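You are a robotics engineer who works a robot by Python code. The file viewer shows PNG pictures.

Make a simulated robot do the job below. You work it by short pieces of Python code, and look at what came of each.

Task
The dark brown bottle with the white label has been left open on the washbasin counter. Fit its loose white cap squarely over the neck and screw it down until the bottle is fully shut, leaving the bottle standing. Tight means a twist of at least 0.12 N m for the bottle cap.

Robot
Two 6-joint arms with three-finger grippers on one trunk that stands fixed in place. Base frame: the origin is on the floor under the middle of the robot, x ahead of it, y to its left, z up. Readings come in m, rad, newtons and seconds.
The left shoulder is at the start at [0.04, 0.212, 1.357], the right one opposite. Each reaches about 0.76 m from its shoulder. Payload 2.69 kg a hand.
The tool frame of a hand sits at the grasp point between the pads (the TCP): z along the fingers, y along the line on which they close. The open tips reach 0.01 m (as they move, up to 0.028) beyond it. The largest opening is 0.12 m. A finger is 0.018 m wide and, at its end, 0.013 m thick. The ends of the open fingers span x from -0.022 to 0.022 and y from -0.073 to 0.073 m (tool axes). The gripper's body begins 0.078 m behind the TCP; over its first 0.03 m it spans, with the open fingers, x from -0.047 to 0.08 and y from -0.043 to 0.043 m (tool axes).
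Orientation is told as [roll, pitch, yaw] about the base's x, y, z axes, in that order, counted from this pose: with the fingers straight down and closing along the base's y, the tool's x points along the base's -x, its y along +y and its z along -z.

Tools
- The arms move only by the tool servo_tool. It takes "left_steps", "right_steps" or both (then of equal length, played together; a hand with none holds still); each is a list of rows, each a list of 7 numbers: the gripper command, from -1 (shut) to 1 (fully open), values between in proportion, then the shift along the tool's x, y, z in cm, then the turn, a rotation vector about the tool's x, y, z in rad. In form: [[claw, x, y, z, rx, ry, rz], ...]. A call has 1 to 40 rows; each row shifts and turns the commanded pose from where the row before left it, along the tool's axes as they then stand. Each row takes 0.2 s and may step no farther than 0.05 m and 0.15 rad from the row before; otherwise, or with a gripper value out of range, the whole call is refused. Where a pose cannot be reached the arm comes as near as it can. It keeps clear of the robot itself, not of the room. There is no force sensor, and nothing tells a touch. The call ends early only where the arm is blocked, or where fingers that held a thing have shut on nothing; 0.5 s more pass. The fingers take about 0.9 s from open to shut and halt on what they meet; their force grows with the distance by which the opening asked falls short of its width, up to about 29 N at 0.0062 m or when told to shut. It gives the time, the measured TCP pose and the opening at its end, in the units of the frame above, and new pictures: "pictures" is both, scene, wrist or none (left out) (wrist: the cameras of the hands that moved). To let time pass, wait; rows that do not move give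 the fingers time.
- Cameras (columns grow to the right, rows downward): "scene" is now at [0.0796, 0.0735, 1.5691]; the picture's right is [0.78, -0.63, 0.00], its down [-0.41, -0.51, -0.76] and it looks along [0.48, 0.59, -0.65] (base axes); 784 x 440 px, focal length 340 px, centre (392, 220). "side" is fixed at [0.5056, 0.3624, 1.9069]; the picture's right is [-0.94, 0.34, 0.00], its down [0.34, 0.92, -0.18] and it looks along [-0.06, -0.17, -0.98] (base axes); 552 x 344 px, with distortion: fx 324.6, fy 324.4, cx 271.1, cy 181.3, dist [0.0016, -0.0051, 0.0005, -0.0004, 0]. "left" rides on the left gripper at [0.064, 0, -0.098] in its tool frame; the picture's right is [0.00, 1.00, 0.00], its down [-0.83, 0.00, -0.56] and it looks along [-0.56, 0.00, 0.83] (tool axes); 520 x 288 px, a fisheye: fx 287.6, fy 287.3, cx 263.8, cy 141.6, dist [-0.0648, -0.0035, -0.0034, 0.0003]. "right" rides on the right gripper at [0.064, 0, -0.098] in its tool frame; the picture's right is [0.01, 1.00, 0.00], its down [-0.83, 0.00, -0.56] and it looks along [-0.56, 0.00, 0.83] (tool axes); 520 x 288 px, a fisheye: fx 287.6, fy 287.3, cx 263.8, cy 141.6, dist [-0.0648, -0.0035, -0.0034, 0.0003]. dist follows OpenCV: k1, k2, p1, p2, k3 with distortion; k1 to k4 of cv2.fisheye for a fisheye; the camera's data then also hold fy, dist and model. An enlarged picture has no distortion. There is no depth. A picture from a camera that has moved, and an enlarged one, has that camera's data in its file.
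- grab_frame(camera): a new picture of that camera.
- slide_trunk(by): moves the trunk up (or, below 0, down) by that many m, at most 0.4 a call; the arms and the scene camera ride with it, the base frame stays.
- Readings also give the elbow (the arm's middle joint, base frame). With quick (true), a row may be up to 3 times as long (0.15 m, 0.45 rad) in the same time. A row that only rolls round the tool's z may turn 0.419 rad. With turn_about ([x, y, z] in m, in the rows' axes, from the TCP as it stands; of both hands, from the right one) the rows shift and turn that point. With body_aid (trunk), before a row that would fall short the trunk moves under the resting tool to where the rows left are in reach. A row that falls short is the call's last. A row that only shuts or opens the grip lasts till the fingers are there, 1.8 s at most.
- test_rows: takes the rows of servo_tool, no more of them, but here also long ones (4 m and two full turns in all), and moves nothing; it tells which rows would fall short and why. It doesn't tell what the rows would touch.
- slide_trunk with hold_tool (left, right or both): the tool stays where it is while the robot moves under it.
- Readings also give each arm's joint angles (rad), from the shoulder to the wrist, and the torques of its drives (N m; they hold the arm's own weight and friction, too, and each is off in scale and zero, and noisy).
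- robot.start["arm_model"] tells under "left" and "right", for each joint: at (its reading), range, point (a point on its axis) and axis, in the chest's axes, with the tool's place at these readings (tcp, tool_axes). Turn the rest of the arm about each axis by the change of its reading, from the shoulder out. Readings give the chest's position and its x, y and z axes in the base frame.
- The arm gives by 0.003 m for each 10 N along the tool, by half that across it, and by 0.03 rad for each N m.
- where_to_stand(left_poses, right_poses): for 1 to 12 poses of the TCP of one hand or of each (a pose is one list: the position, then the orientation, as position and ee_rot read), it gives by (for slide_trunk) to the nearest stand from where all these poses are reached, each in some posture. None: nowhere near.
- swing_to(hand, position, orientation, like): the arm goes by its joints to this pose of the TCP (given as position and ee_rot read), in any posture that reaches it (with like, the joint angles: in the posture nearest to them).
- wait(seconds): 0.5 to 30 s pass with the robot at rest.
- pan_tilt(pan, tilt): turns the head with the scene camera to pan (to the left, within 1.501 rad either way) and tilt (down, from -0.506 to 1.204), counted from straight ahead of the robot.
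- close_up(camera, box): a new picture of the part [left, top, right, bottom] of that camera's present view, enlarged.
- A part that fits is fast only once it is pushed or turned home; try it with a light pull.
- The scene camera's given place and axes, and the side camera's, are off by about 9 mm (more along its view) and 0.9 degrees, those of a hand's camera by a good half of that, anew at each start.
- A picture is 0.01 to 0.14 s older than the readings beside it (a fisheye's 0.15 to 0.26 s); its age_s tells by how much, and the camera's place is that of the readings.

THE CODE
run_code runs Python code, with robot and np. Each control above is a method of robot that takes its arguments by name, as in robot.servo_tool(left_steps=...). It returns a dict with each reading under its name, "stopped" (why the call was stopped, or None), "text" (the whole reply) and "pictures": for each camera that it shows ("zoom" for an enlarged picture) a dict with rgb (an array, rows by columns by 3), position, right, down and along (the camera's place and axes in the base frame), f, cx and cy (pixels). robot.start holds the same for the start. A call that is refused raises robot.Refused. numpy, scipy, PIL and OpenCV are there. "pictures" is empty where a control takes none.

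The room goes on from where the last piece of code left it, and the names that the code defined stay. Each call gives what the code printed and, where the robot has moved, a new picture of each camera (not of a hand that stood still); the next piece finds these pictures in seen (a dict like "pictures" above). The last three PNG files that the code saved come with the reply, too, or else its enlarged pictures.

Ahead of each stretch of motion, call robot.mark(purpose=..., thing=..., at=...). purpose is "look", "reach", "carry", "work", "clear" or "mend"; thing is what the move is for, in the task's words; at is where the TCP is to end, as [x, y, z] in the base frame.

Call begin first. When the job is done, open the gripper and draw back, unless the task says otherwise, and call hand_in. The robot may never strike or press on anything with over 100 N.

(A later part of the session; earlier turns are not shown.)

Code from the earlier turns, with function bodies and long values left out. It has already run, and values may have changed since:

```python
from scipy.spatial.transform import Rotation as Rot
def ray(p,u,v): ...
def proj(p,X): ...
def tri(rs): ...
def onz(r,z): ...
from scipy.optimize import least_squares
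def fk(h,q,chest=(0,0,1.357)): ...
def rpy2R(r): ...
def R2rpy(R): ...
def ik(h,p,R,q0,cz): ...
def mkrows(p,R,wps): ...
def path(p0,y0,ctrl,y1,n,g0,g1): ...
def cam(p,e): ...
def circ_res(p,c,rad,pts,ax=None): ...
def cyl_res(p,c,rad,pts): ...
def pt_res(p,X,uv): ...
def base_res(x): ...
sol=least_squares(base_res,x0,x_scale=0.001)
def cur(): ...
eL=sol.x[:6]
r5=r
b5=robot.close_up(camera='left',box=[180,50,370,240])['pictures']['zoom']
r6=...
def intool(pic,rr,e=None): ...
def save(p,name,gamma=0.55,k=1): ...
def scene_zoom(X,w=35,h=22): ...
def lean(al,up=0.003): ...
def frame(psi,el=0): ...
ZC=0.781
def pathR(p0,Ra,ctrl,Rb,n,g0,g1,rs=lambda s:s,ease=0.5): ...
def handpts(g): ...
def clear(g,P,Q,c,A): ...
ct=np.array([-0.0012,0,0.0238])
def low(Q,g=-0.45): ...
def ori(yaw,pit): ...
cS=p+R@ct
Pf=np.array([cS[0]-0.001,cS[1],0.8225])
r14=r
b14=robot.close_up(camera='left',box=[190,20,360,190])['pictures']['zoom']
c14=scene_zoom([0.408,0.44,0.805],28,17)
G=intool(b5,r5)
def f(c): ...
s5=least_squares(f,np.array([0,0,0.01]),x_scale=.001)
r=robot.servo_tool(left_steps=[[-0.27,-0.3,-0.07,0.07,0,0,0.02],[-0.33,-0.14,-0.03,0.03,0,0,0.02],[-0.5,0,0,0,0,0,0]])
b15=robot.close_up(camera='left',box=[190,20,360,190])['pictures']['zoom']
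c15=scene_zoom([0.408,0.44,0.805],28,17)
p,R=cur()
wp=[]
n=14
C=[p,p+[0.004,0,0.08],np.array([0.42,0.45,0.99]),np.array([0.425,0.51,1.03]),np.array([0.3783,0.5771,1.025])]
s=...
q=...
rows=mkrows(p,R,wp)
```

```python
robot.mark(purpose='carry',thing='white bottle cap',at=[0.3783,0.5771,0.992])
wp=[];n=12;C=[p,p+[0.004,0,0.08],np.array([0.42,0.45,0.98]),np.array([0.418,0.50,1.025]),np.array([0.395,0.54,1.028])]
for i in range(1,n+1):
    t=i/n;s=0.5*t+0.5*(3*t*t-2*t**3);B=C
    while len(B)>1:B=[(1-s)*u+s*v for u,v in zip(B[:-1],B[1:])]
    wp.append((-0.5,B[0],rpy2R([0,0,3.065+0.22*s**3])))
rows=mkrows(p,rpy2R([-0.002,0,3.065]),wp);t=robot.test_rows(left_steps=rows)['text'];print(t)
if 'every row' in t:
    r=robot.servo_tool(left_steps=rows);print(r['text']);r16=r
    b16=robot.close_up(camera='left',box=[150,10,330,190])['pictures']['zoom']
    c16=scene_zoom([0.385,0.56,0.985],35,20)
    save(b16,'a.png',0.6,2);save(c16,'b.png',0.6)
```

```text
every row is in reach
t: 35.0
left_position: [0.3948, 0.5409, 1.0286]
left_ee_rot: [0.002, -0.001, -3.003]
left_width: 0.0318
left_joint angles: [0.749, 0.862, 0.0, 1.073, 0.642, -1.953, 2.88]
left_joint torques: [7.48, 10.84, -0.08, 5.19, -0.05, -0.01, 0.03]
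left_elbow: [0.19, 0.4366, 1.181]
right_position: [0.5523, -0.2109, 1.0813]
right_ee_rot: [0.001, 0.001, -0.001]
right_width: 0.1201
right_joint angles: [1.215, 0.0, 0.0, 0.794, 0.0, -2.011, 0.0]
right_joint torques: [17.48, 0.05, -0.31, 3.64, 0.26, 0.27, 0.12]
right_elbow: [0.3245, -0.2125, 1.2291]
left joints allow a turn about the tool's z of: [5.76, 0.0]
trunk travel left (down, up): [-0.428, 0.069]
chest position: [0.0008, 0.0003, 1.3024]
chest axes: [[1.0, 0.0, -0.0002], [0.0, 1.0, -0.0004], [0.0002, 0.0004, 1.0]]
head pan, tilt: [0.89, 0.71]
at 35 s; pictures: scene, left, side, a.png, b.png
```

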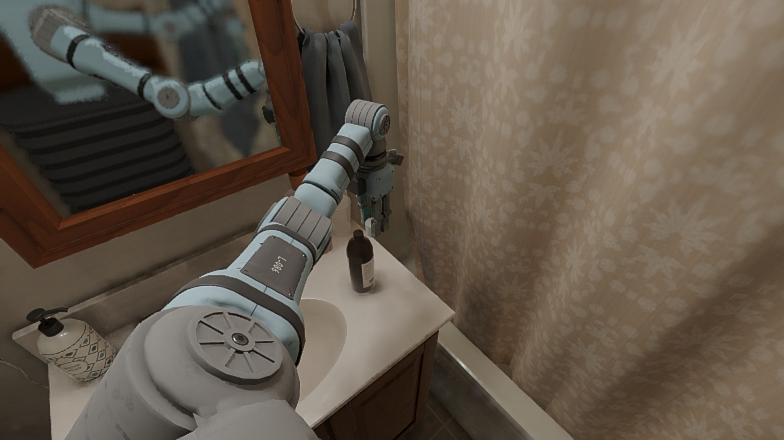

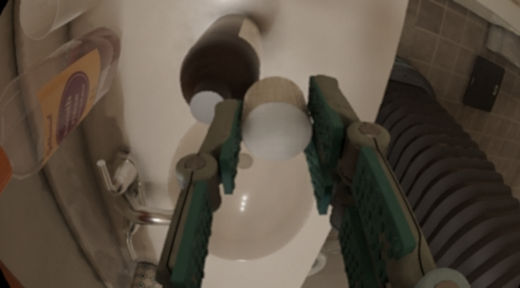

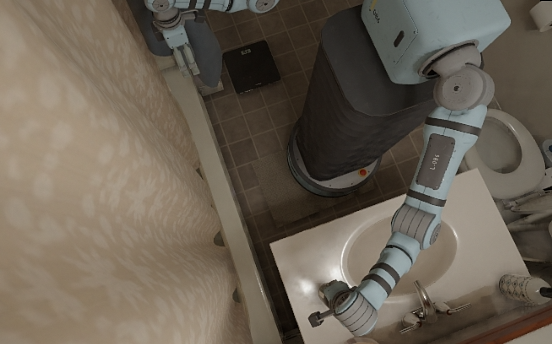

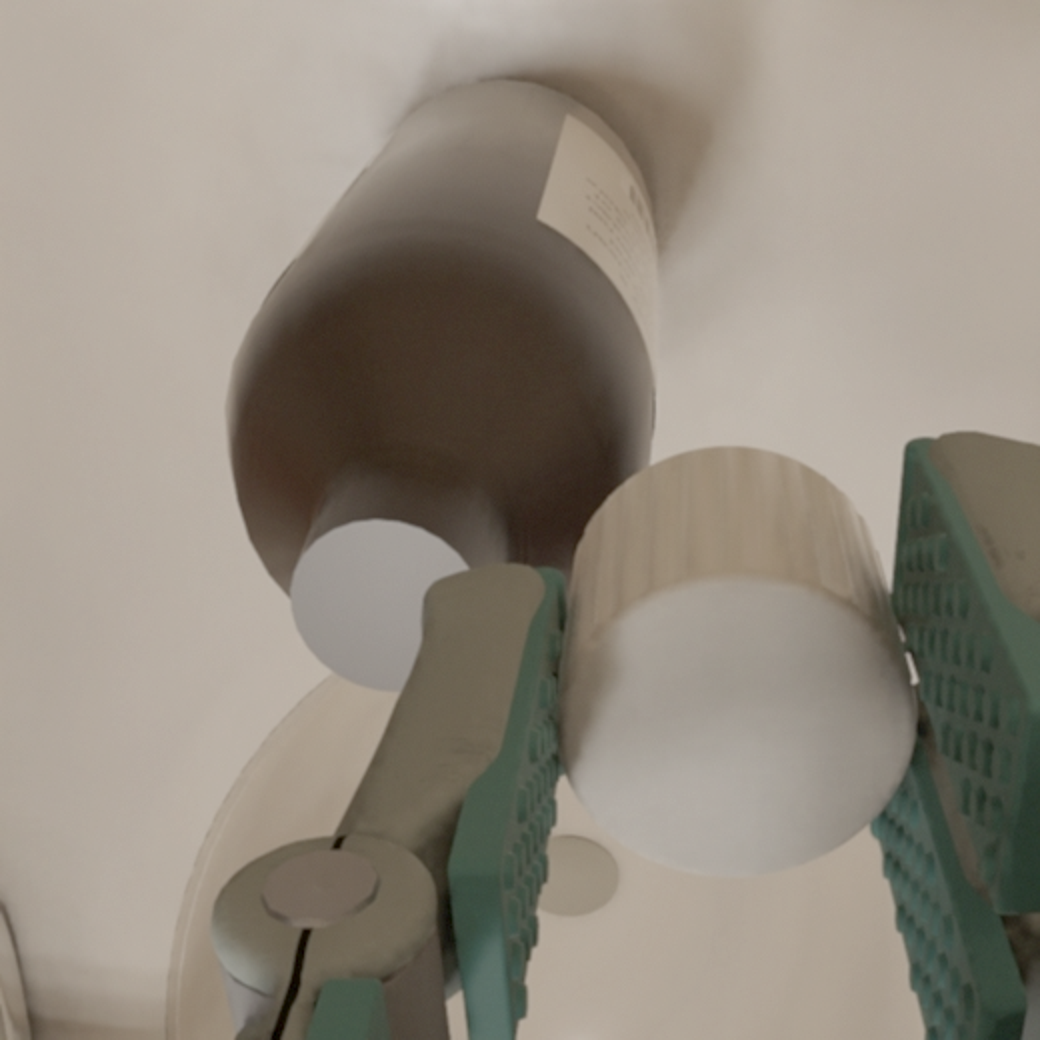

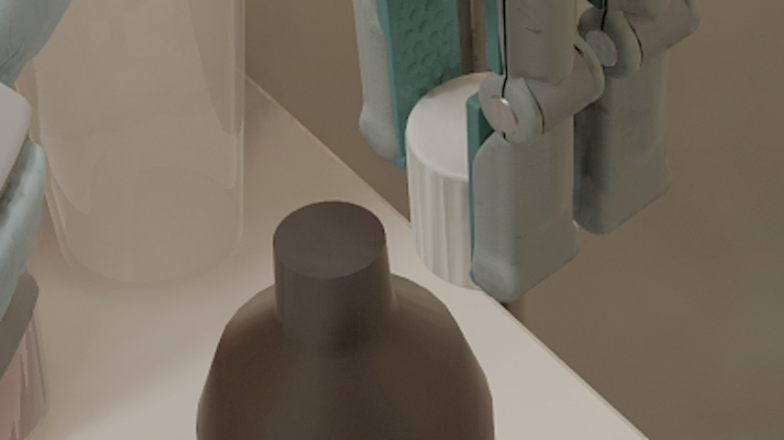

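```python
eS=sol.x[6:12]
def rel(bp,cp_,hc_top,hc_bot,hn,sc_top,sc_bot,sn,rr,sc_side=None):
    G=cam(bp,eL);p=np.array(rr['left_position']);R=rpy2R(rr['left_ee_rot']);A=R
    def f(x):
        c=x[:3];n=x[3:6];S=cam(cp_,eS+np.r_[x[6:8],0,0,0,0]);cr=.0164;nr=x[8];cb=c+R[:,2]*x[9]
        o=[circ_res(G,c,cr,np.array(hc_top)/2,A)/.002,circ_res(G,cb,cr,np.array(hc_bot)/2,A)/.002,circ_res(G,n,nr,np.array(hn)/2)/.002,
           circ_res(S,c,cr,sc_top,A)/.0005,circ_res(S,cb,cr,sc_bot,A)/.0005,circ_res(S,n,nr,sn)/.0005,x[6:8]/.003,[(x[9]-.0298)/.0005,(nr-.0119)/.0003]]
        return np.concatenate(o)
    s=least_squares(f,np.r_[p+R[:,2]*.012,.378,.577,.97,0,0,.012,.0298],x_scale=.001)
    print(s.x,s.fun.round(1));c=s.x[:3];cb=c+R[:,2]*s.x[9]
    print('cap top in tool',R.T@(c-p),'neck - cap bottom',s.x[3:6]-cb,'tool',R.T@(s.x[3:6]-cb))
    return s.x,s.x[3:6]-cb
x16,d16=rel(b16,c16,[(557,728),(919,722),(738,573),(738,876)],[(733,446),(640,473),(820,473)],[(291,600),(380,519),(325,536),(440,537),(385,690),(320,665)],
  [(405,128),(470,74),(425,95),(465,180)],[(470,288),(440,277)],[(273,240),(385,238),(329,201),(329,278)],r16)
```

```text
[ 0.3951  0.5398  1.0177  0.3779  0.5783  0.9695 -0.0002  0.0009  0.012
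  0.0295] [-1.2  0.6  0.2 -1.9 -0.2 -0.4 -0.3  1.  -0.2 -0.1 -0.5 -0.5  1.8  1.9
  0.8  0.8  0.  -0.3  0.2 -1.9  0.9 -0.8  0.6 -0.1  0.3 -0.7  0.3]
cap top in tool [0.0002 0.0011 0.0109] neck - cap bottom [-0.0172  0.0386 -0.0186] tool [-0.0117 -0.0406  0.0186]
at 35 s; pictures: none, as the robot has not moved
```

```python
p,R=cur();y0=3.2802
T=p+d16+[0,0,0.0055]
wp=path(p,y0,[[T[0],T[1],p[2]],T],y0+0.08,5,-0.5,-0.5)
r=robot.servo_tool(left_steps=mkrows(p,rpy2R([0.001,-0.0005,y0]),wp));print(r['text']);r17=r
b17=robot.close_up(camera='left',box=[190,10,360,180])['pictures']['zoom']
c17=scene_zoom([0.378,0.578,0.98],30,17)
d17=robot.close_up(camera='side',box=[312,278,367,318])['pictures']['zoom']
save(b17,'a.png',0.5,2);save(c17,'b.png',0.55);save(d17,'c.png',0.55,2)
```

```text
t: 36.3
left_position: [0.3787, 0.58, 1.0142]
left_ee_rot: [0.0, -0.002, -2.922]
left_width: 0.0318
left_joint angles: [0.77, 0.913, 0.0, 0.895, 0.628, -1.843, 2.822]
left_joint torques: [6.85, 10.75, -0.31, 5.63, 0.02, 0.05, 0.06]
left_elbow: [0.1845, 0.4431, 1.1946]
right_position: [0.5525, -0.2111, 1.0811]
right_ee_rot: [0.001, 0.001, -0.001]
right_width: 0.1201
right_joint angles: [1.215, 0.0, 0.0, 0.794, 0.0, -2.011, 0.0]
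right_joint torques: [17.81, 0.2, -0.96, 3.76, 0.27, 0.21, 0.15]
right_elbow: [0.3245, -0.2125, 1.2291]
left joints allow a turn about the tool's z of: [5.76, -0.175]
trunk travel left (down, up): [-0.428, 0.069]
chest position: [0.001, 0.0001, 1.3024]
chest axes: [[1.0, 0.0, -0.0003], [0.0, 1.0, -0.0002], [0.0003, 0.0002, 1.0]]
head pan, tilt: [0.89, 0.71]
at 36 s; pictures: scene, left, side, a.png, b.png, c.png
```

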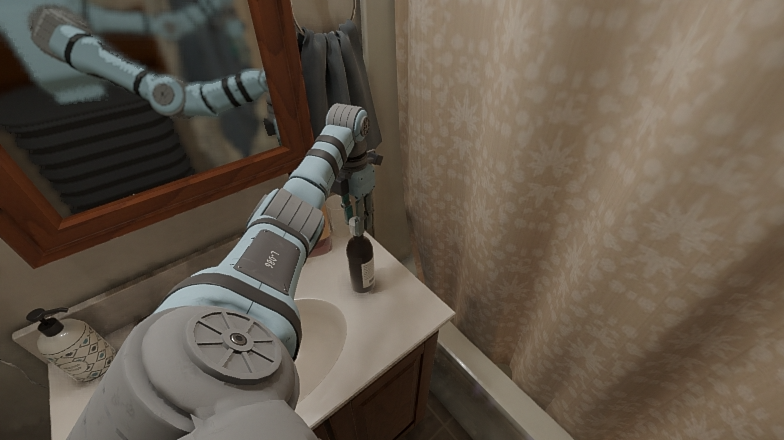

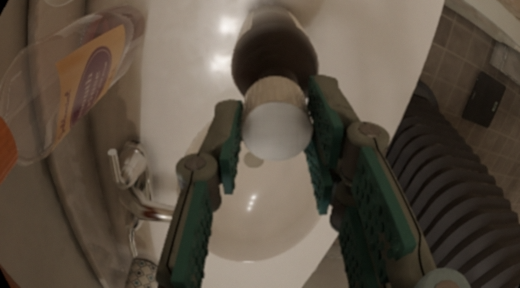

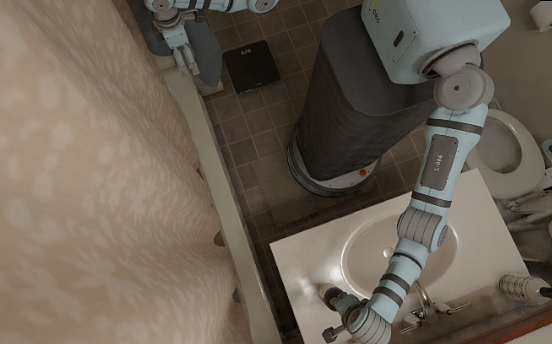

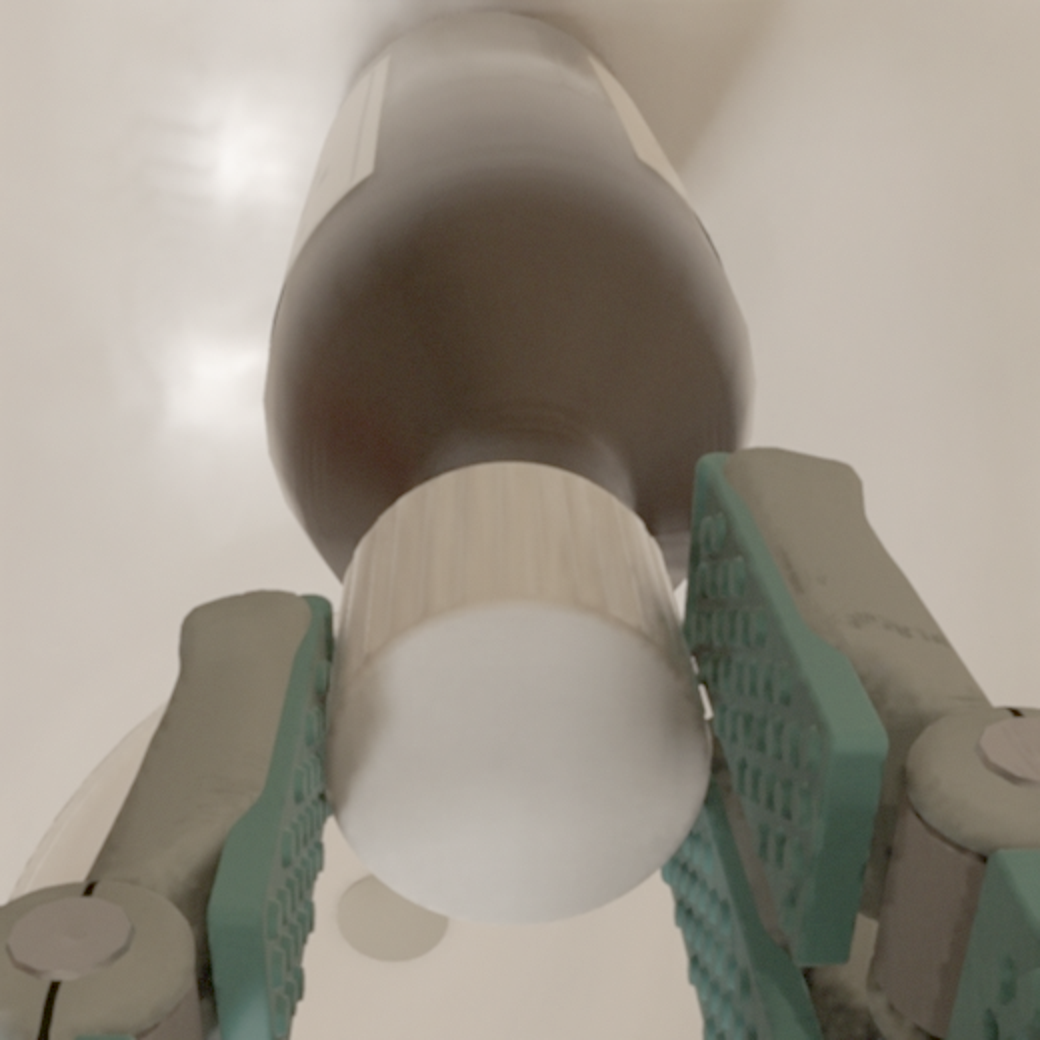

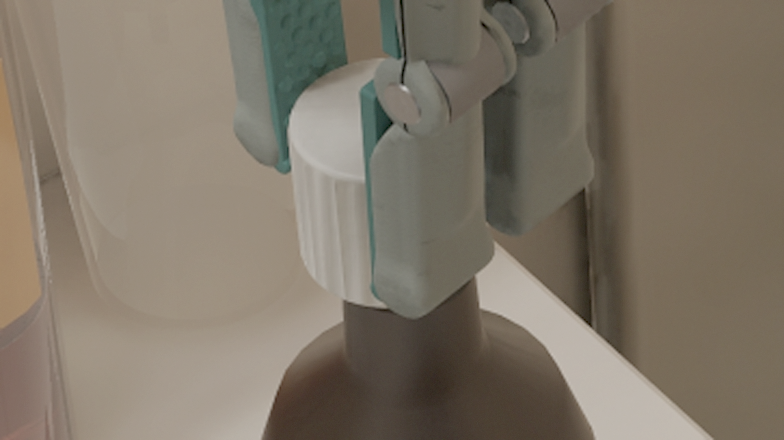

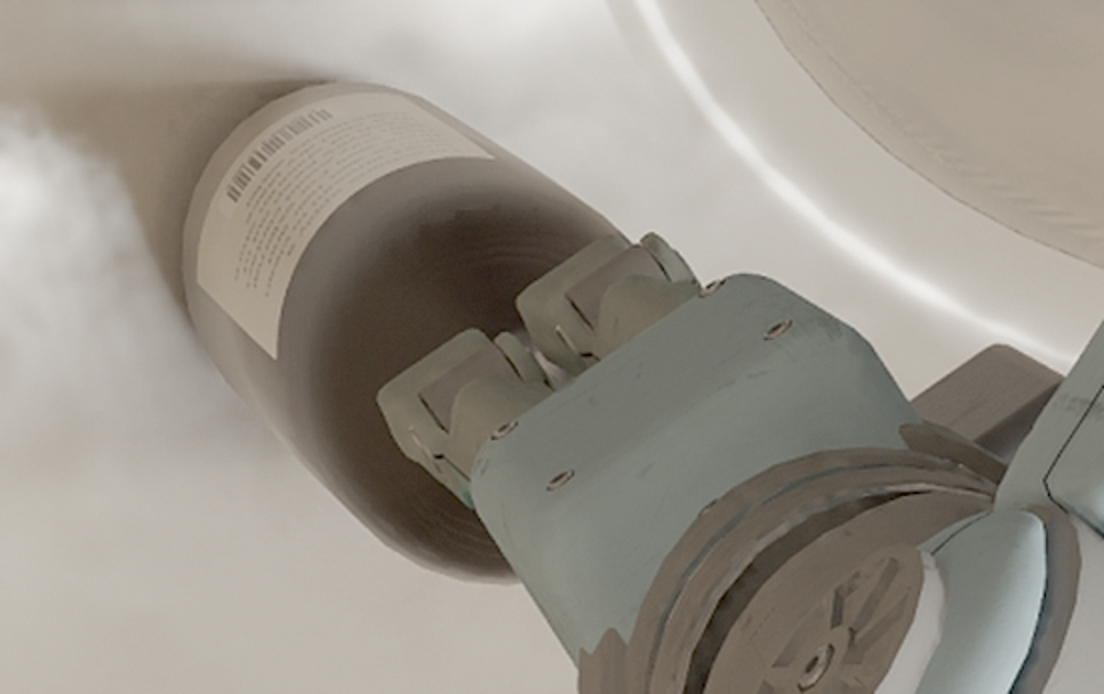

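```python
G=cam(b17,eL);p,R=cur()
def f(x):
    c=x[:3];n=np.r_[x[3:5],0.9695];S=cam(c17,eS+np.r_[x[5:7],0,0,0,0]);cr=.0164;A=R@Rot.from_rotvec([x[8],x[9],0]).as_matrix();cb=c+A[:,2]*.0297
    o=[circ_res(G,c,cr,np.array([(326,752),(713,745),(519,596),(519,924)])/2,A)/.002,circ_res(G,cb,cr,np.array([(510,461),(395,502),(625,503),(357,548),(662,553)])/2,A)/.002,
       cyl_res(G,n,x[7],np.array([(300,220),(693,207),(330,130),(651,130),(276,310),(739,310)])/2)/.003,
       circ_res(S,c,cr,[(287,122),(375,58),(310,84),(360,185)],A)/.0005,circ_res(S,cb,cr,[(380,307),(343,299),(312,275)],A)/.0005,
       cyl_res(S,n,.012,[(342.5,310),(478,300)])/.0005,x[5:7]/.003,x[8:10]/.02,(x[3:5]-[.378,.578])/.002]
    return np.concatenate(o)
s=least_squares(f,np.r_[p+R[:,2]*.011,.378,.578,0,0,.0326,0,0],x_scale=.001);x=s.x
A=R@Rot.from_rotvec([x[8],x[9],0]).as_matrix();cb=x[:3]+A[:,2]*.0297
print(x,s.fun.round(1));print('neck-cap',np.r_[x[3:5],.9695]-cb,R.T@(np.r_[x[3:5],.9695]-cb),'cap in tool',R.T@(x[:3]-p),R.T@(cb-p))
print(fk('left',r['left_joint angles'],r['chest position'])[0],p)
print(fk('left',r16['left_joint angles'],r16['chest position'])[0],r16['left_position'])
```

```text
[0.3783 0.5782 1.0033 0.3801 0.5782 0.0016 0.0019 0.0323 0.0108 0.0072] [ 0.1  0.4  0.5 -0.2 -0.8 -0.2 -0.3  0.5  0.5  0.6  0.6  1.2  0.4 -1.1
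 -0.9  0.6  0.3  0.2  1.1 -0.2 -0.2 -0.5  0.4  0.8  0.5  0.6  0.5  0.4
  1.1  0.1]
neck-cap [ 0.0018 -0.0004 -0.0041] [0.0016 0.0008 0.0041] cap in tool [-0.0008  0.0016  0.0109] [-0.0006  0.0013  0.0406]
[0.3792 0.5799 1.0154] [0.3787 0.58   1.0142]
[0.3956 0.5396 1.0293] [0.3948, 0.5409, 1.0286]
at 36 s; pictures: none, as the robot has not moved
```

```python
tau0=np.mean([r17['left_joint torques'],r6['left_joint torques']],0);tau0[4:]=[0,0.02,0.03]
def wrench(rr):
    q=np.array(rr['left_joint angles']);P,Q,_=fk('left',q);c=P+Q[:,2]*.025;J=[]
    idx=[0,1,3,4,5]
    for i in idx:
        q2=q.copy();q2[i]+=1e-5;P2,Q2,_=fk('left',q2);J.append((P2+Q2[:,2]*.025-c)/1e-5)
    w=1/np.array([.45,.45,.4,.07,.07]);dt=(np.array(rr['left_joint torques'])-tau0)
    F=np.linalg.lstsq(-np.array(J)*w[:,None],dt[idx]*w,rcond=None)[0]
    return F.round(1)
def show(rr): print(rr['t'],rr['left_position'],rr['left_ee_rot'],rr['left_width'],rr['left_joint torques'],'q7',rr['left_joint angles'][6],'F',wrench(rr),rr['stopped'])
r=robot.servo_tool(left_steps=[[-0.5,0.17,0.09,0.1,0,0,0],[-0.5,0,0,0.3,0,0,0],[-0.5,0,0,0.4,0,0,0],[-0.5,0,0,0.4,0,0,0]]);show(r);r18=r
b18=robot.close_up(camera='left',box=[190,10,360,180])['pictures']['zoom']
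c18=scene_zoom([0.378,0.578,0.98],30,17)
save(b18,'a.png',0.5,2);save(c18,'b.png',0.55)
```

```text
37.6 [0.3799, 0.5788, 1.001] [0.0, -0.002, -2.922] 0.0318 [6.95, 11.85, -0.29, 5.5, 0.04, -0.01, 0.04] q7 2.819 F [ 0.2  0.1 -1.5] None
at 38 s; pictures: scene, left, side, a.png, b.png
```

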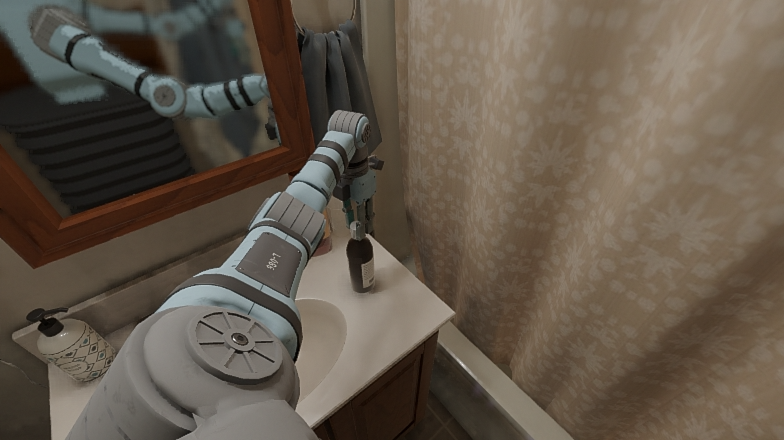

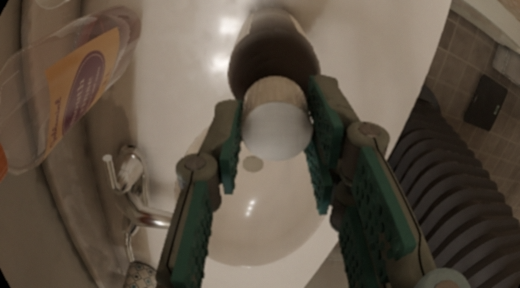

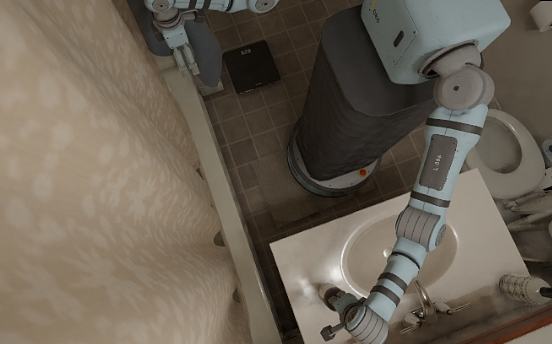

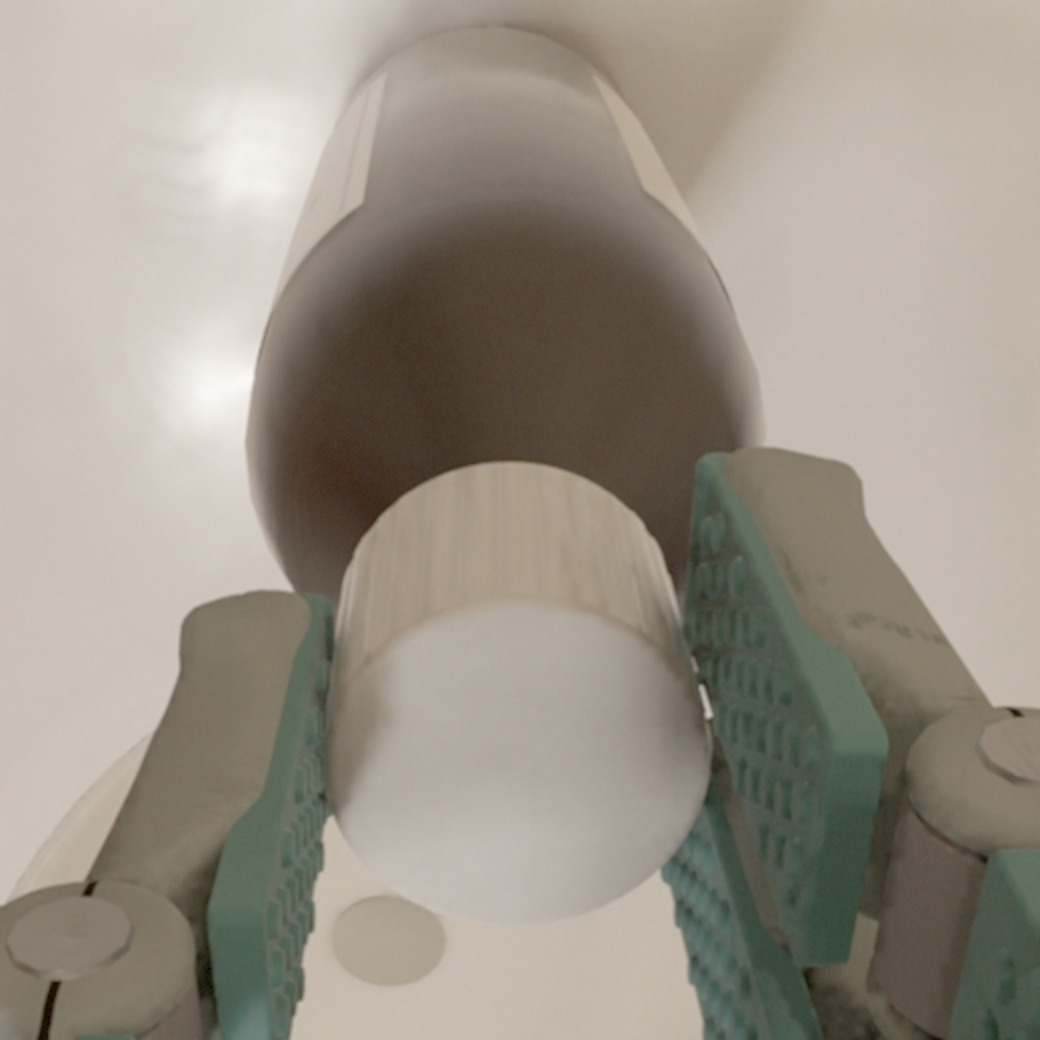

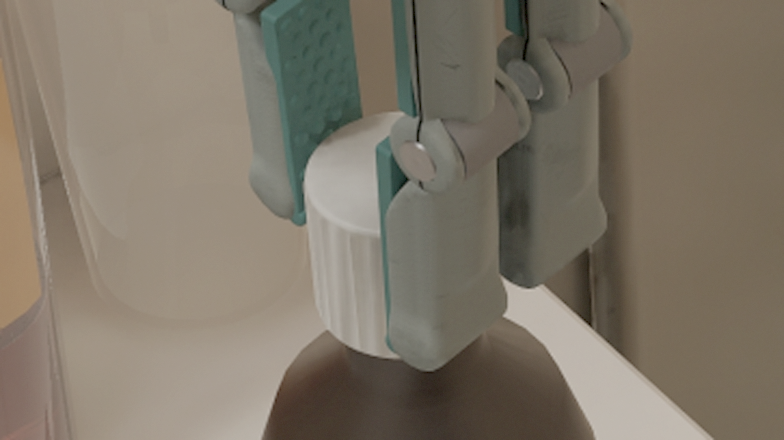

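```python
for dz in (0.5,0.3,0.25,0.25,0.25):
    r=robot.servo_tool(left_steps=[[-0.5,0,0,dz,0,0,0]]);show(r)
    if wrench(r)[2]>3: break
r19=r
b19=robot.close_up(camera='left',box=[190,10,360,180])['pictures']['zoom']
c19=scene_zoom([0.378,0.578,0.98],30,17)
save(b19,'a.png',0.5,2);save(c19,'b.png',0.55)
```

```text
38.1 [0.3814, 0.5774, 0.9974] [-0.002, -0.003, -2.922] 0.0318 [7.19, 11.77, -0.3, 5.4, 0.11, -0.06, 0.05] q7 2.82 F [ 0.2  0.4 -1.9] None
38.5 [0.3798, 0.578, 0.9951] [-0.002, 0.0, -2.922] 0.0318 [6.09, 9.04, -0.19, 3.71, 0.14, -0.17, -0.01] q7 2.817 F [0.3 0.9 4.3] None
at 39 s; pictures: scene, left, side, a.png, b.png
```

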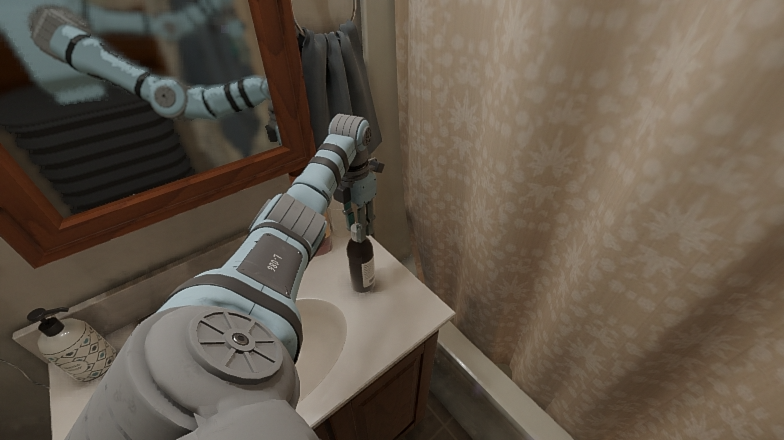

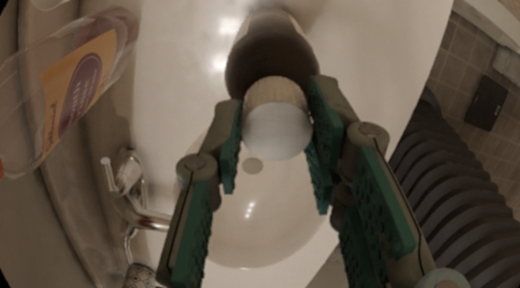

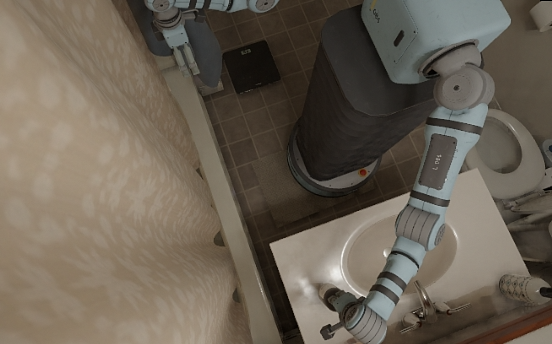

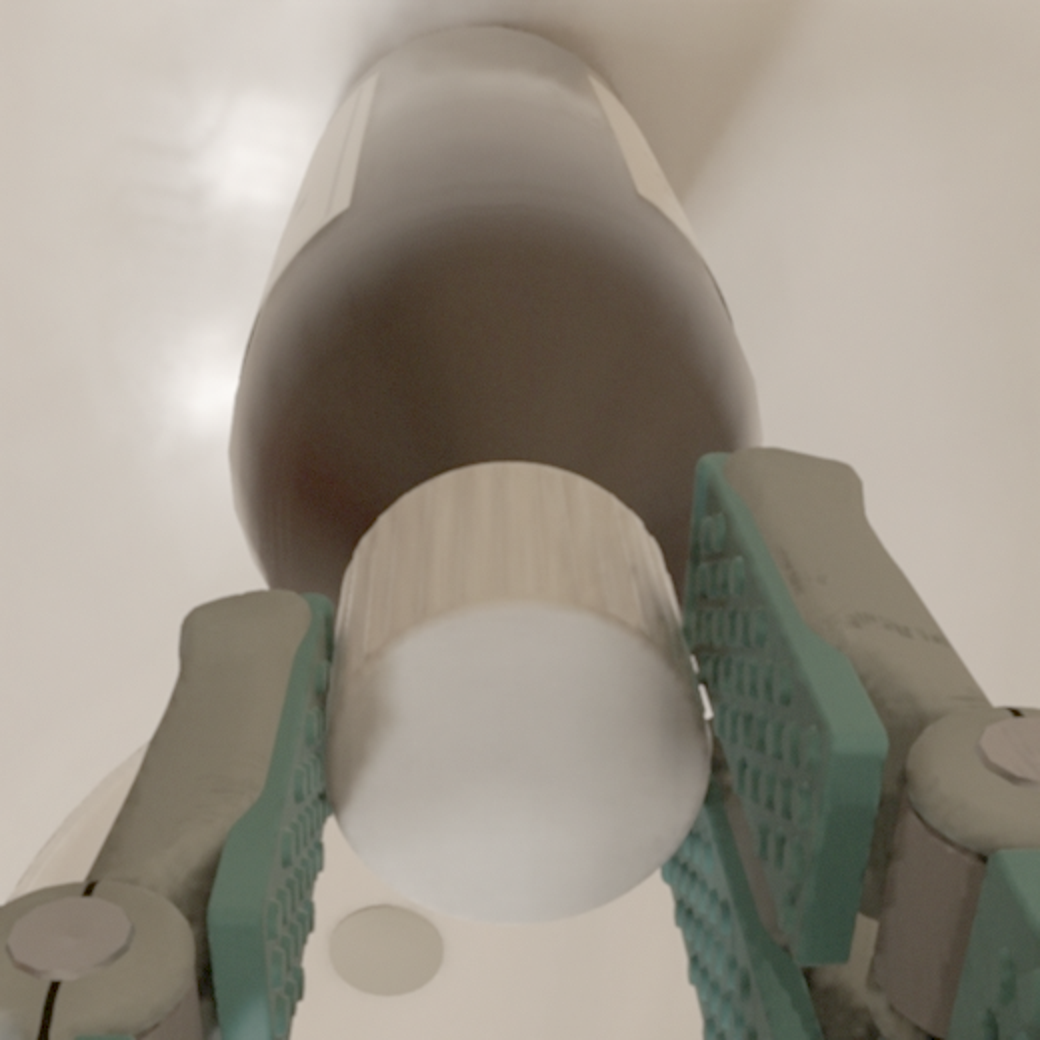

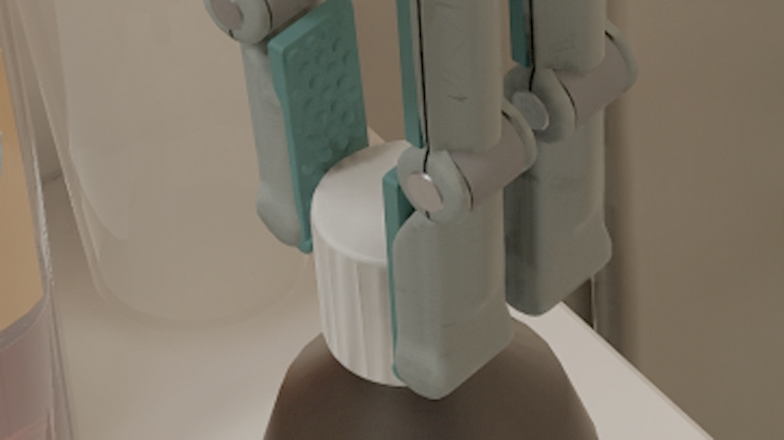

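```python
robot.mark(purpose='work',thing='white bottle cap',at=[0.3795,0.5785,0.991])
def screw(n,g,feed,first=(0,0,0),step=0.148):
    rows=[[g,0,0,feed*step,0,0,step] for i in range(n)]
    rows[0][1]+=first[0];rows[0][2]+=first[1];rows[0][3]+=first[2]
    return robot.servo_tool(left_steps=rows,turn_about=[0,0.0005,0.03])
def look():
    bb=robot.close_up(camera='left',box=[190,10,360,180])['pictures']['zoom']
    cc_=scene_zoom([0.378,0.578,0.90],80,45)
    save(bb,'a.png',0.55,1);save(cc_,'b.png',0.6);return bb,cc_
L0=look()
r=screw(14,-0.5,0.048,(-0.02,-0.06,0));show(r)
L1=look()
```

```text
41.7 [0.3791, 0.5781, 0.994] [0.002, 0.003, 1.285] 0.0318 [7.05, 10.13, -0.32, 4.55, -0.22, 0.31, 0.01] q7 0.733 F [-0.6 -1.3  2.4] None
at 42 s; pictures: scene, left, side, a.png, b.png
```

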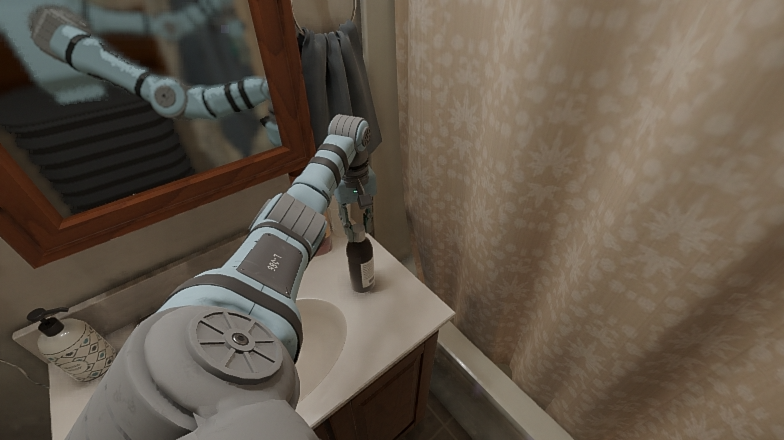

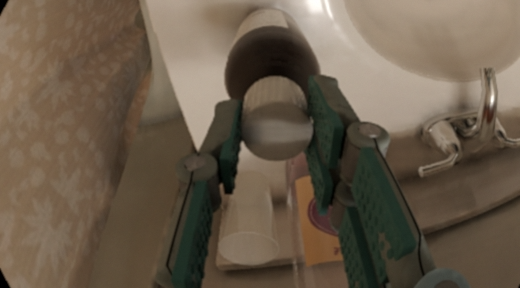

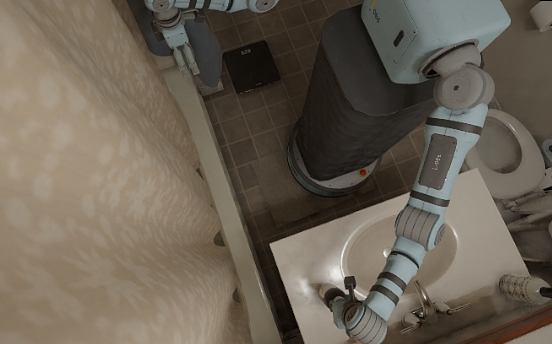

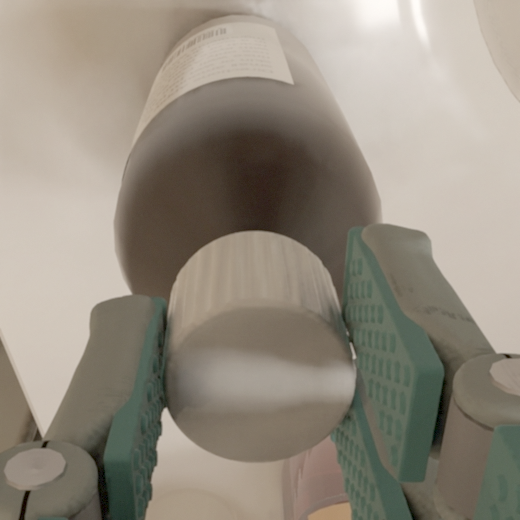

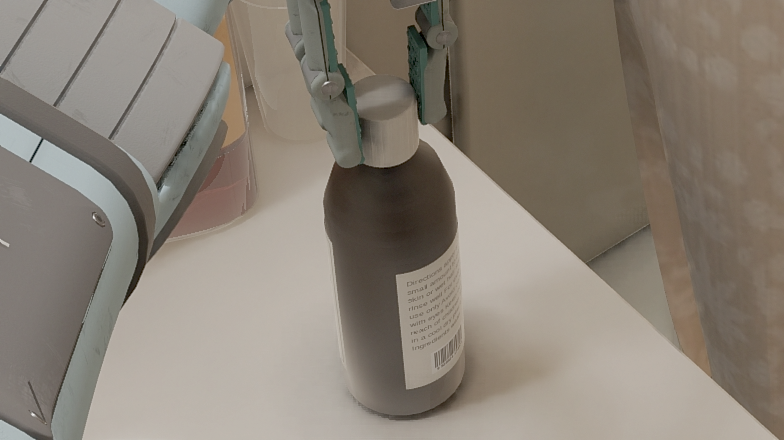

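```python
def label_angle(pic):
    S=cam(pic,eS);th=np.radians(np.arange(-200,-40,0.25));g=pic['rgb'].mean(2).astype(np.float32)
    from scipy.ndimage import map_coordinates,gaussian_filter1d
    prof=0
    for z in np.linspace(0.805,0.87,12):
        uv=proj(S,np.c_[0.3785+.0325*np.cos(th),0.5775+.0325*np.sin(th),0*th+z]);prof=prof+map_coordinates(g,[uv[:,1],uv[:,0]],order=1)/12
    d=np.gradient(gaussian_filter1d(prof,3));from scipy.signal import find_peaks
    return [(float(np.degrees(th[i]).round(1)),int(np.sign(d[i]))) for i in find_peaks(abs(d),height=1.5)[0]]
print(label_angle(L0[1]),label_angle(L1[1]))
r=screw(14,-0.5,0.065,(0,0,0.12));show(r)
L2=look();print(label_angle(L2[1]))
```

```text
[(-192.2, -1), (-120.8, 1)] [(-124.2, 1)]
45.0 [0.3791, 0.5776, 0.9925] [0.004, 0.004, -0.787] 0.0318 [6.86, 9.83, -0.29, 4.19, 0.01, 0.13, -0.03] q7 -1.323 F [-0.4 -0.2  2.7] None
[(-124.2, 1)]
at 45 s; pictures: scene, left, side, a.png, b.png
```

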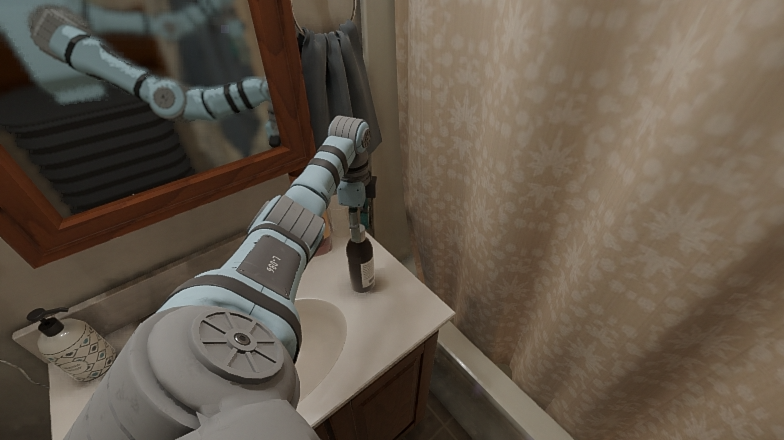

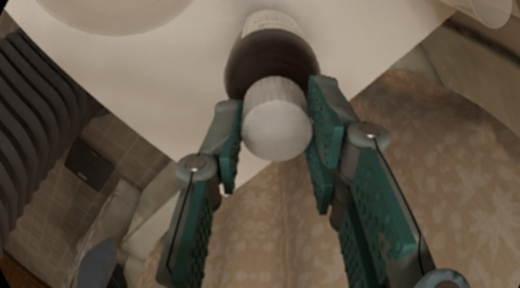

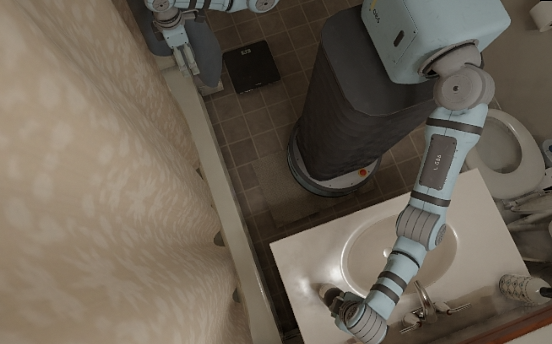

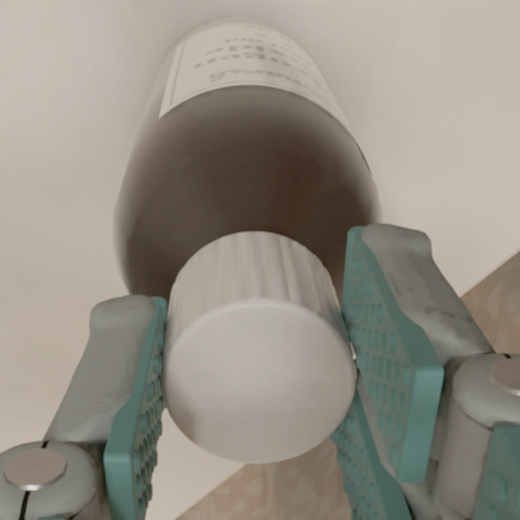

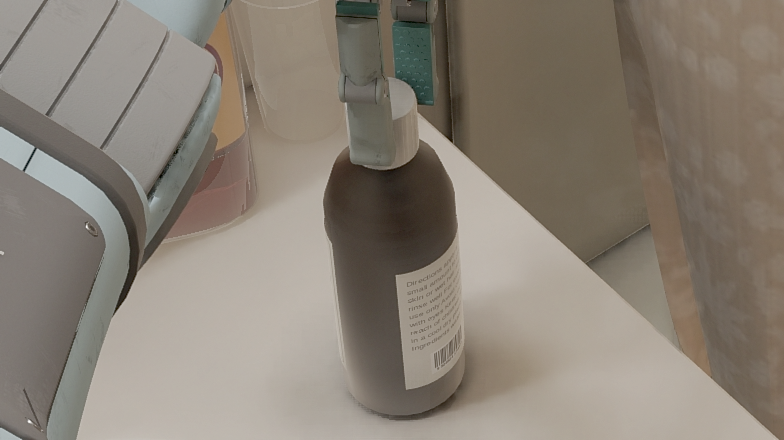

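```python
rows=[[-0.55,0,0,dz,0,0,0.148] for dz in (0.02,0.1,0.1,0.1,0.05)]
r=robot.servo_tool(left_steps=rows,turn_about=[0,0.0005,0.03]);show(r)
L3=look();print(label_angle(L3[1]))
```

```text
46.5 [0.3788, 0.5768, 0.9926] [0.005, 0.0, -1.525] 0.0318 [4.56, 8.95, -0.35, 2.16, -0.17, -0.21, -0.18] q7 -2.065 F [ 1.2 -0.2  8.4] None
[(-134.5, 1), (-126.0, -1)]
at 46 s; pictures: scene, left, side, a.png, b.png
```

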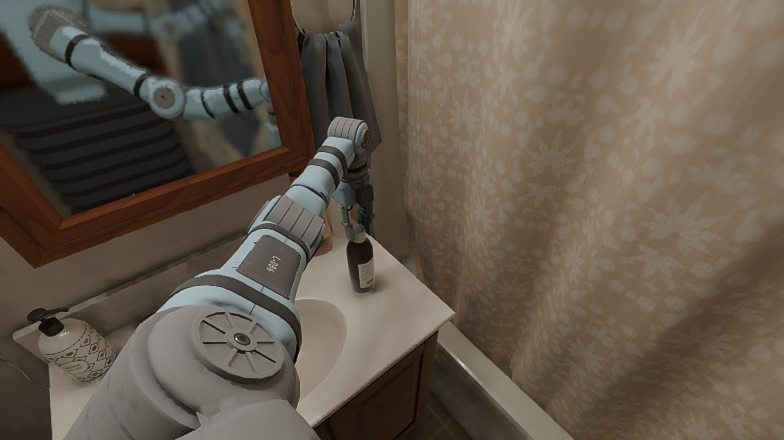

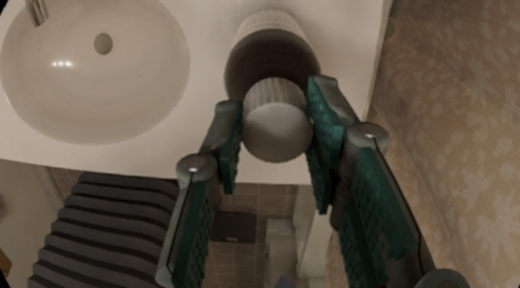

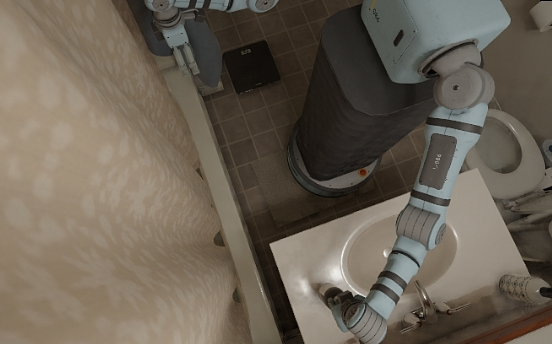

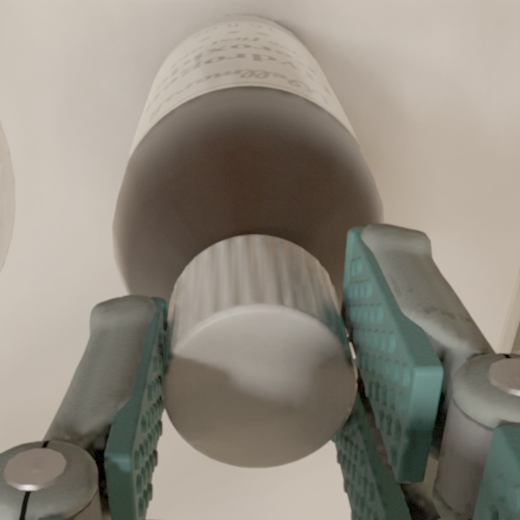

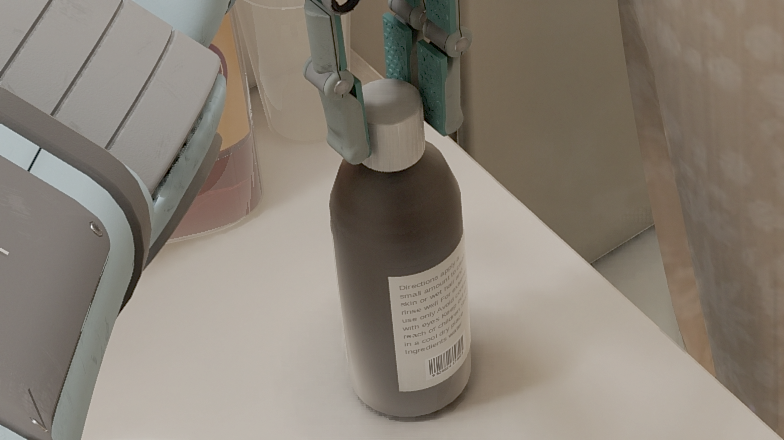

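```python
print([k for k in robot.grab_frame(camera='side').keys()])
rows=[[-0.55,0,0,0.2,0,0,0.0],[-0.55,0,0,0.12,0,0,0.06],[-0.55,0,0,0.02,0,0,0.09]]
r=robot.servo_tool(left_steps=rows,turn_about=[0,0.0005,0.03]);show(r)
L4=look();print(label_angle(L4[1]))
```

```text
['stopped', 'text', 'taken', 'pictures']
47.5 [0.3777, 0.5777, 0.9894] [-0.001, 0.0, -1.672] 0.0318 [4.52, 8.44, -0.17, 1.82, -0.24, 0.31, -0.21] q7 -2.225 F [-0.4 -1.5 10.8] None
[(-138.2, 1), (-129.2, -1)]
at 47 s; pictures: scene, left, side, a.png, b.png
```

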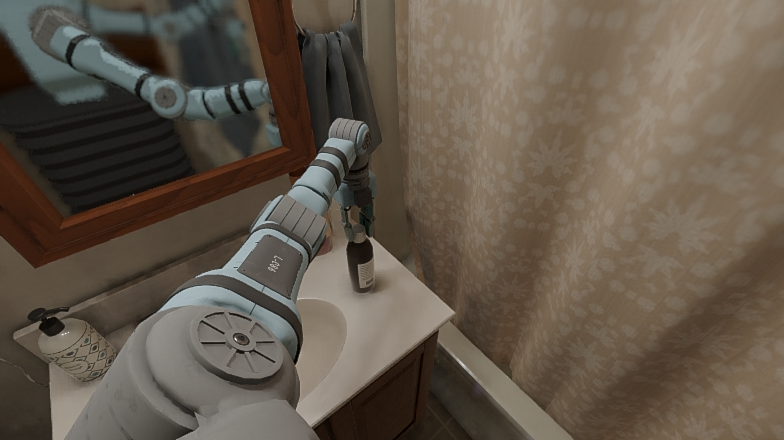

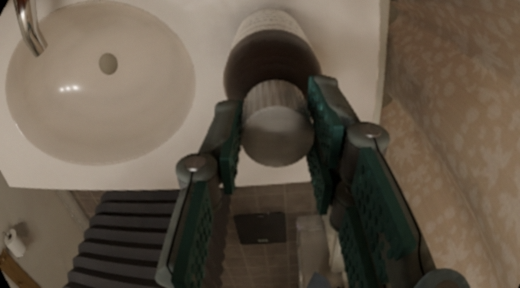

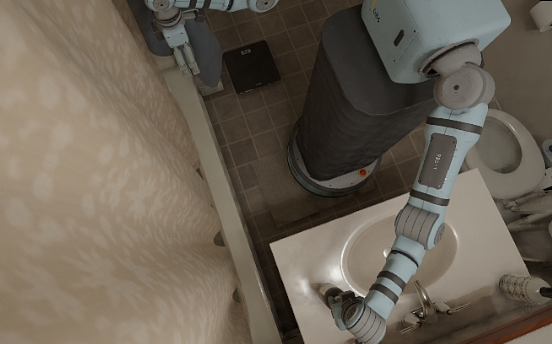

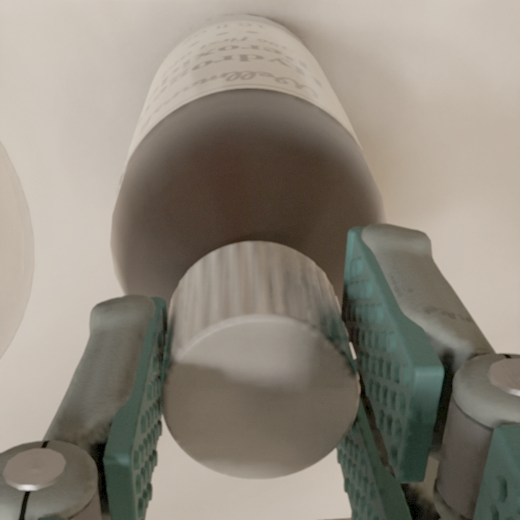

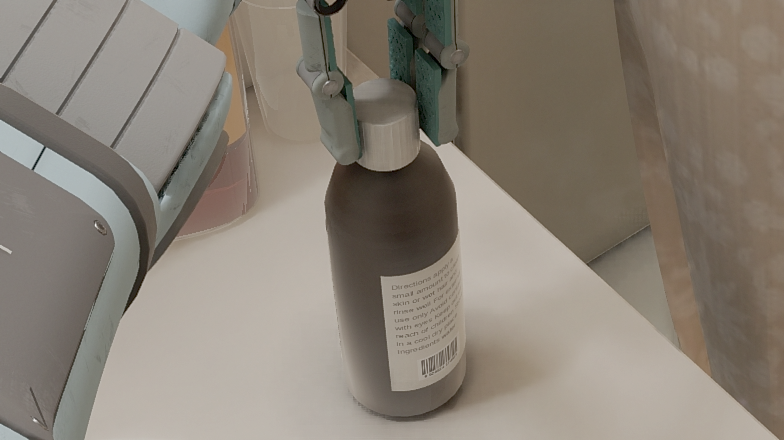

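```python
r=robot.wait(seconds=0.5);show(r)
c20=scene_zoom([0.378,0.578,0.98],30,17);save(c20,'a.png',0.55)
p,R=cur()
wp=[(0.0,p,R)]+path(p,-1.672,[p+[0,0,0.06],[0.37,0.57,1.07],[0.33,0.51,1.075]],-1.5,8,0.1,1.0)
q=r['left_joint angles']
for g,P,Q in wp:
    q,e=ik('left',P,Q,q,1.302);print(round(g,2),P,q,round(e,4))
print(robot.test_rows(left_steps=mkrows(p,R,wp))['text'])
```

```text
48.0 [0.3777, 0.5777, 0.9894] [-0.002, 0.001, -1.673] 0.0318 [4.38, 7.54, -0.21, 2.75, -0.08, 0.25, -0.07] q7 -2.227 F [-0.7 -0.7 10.8] None
0.0 [0.3777 0.5777 0.9894] [ 0.7257  0.8939  0.      0.8666  0.636  -1.7757 -2.2148] 0.0
0.21 [0.3775 0.5775 1.0037] [ 0.7383  0.9085  0.      0.8981  0.6453 -1.8163 -2.1887] 0.0
0.33 [0.3765 0.5764 1.0213] [ 0.753   0.9253  0.      0.9406  0.656  -1.8691 -2.1519] 0.0
0.44 [0.3739 0.5731 1.0385] [ 0.7542  0.9462  0.      1.0012  0.6822 -1.9249 -2.0977] 0.0
0.55 [0.3689 0.5663 1.0528] [ 0.7274  0.9747  0.      1.0891  0.7382 -1.9769 -2.0164] 0.0
0.66 [0.3609 0.5553 1.0632] [ 0.6569  1.0207  0.      1.2112  0.8435 -2.0071 -1.8969] 0.0015
0.78 [0.3506 0.5405 1.0698] [ 0.5548  1.0853  0.      1.3535  0.9846 -2.0071 -1.747 ] 0.0027
0.89 [0.3394 0.524  1.0734] [ 0.4744  1.1376  0.      1.4734  1.0952 -2.0024 -1.6117] 0.0
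1.0 [0.33  0.51  1.075] [ 0.3827  1.2035  0.      1.5766  1.206  -1.9556 -1.494 ] 0.0
every row is in reach
at 48 s; pictures: scene, side, a.png
```

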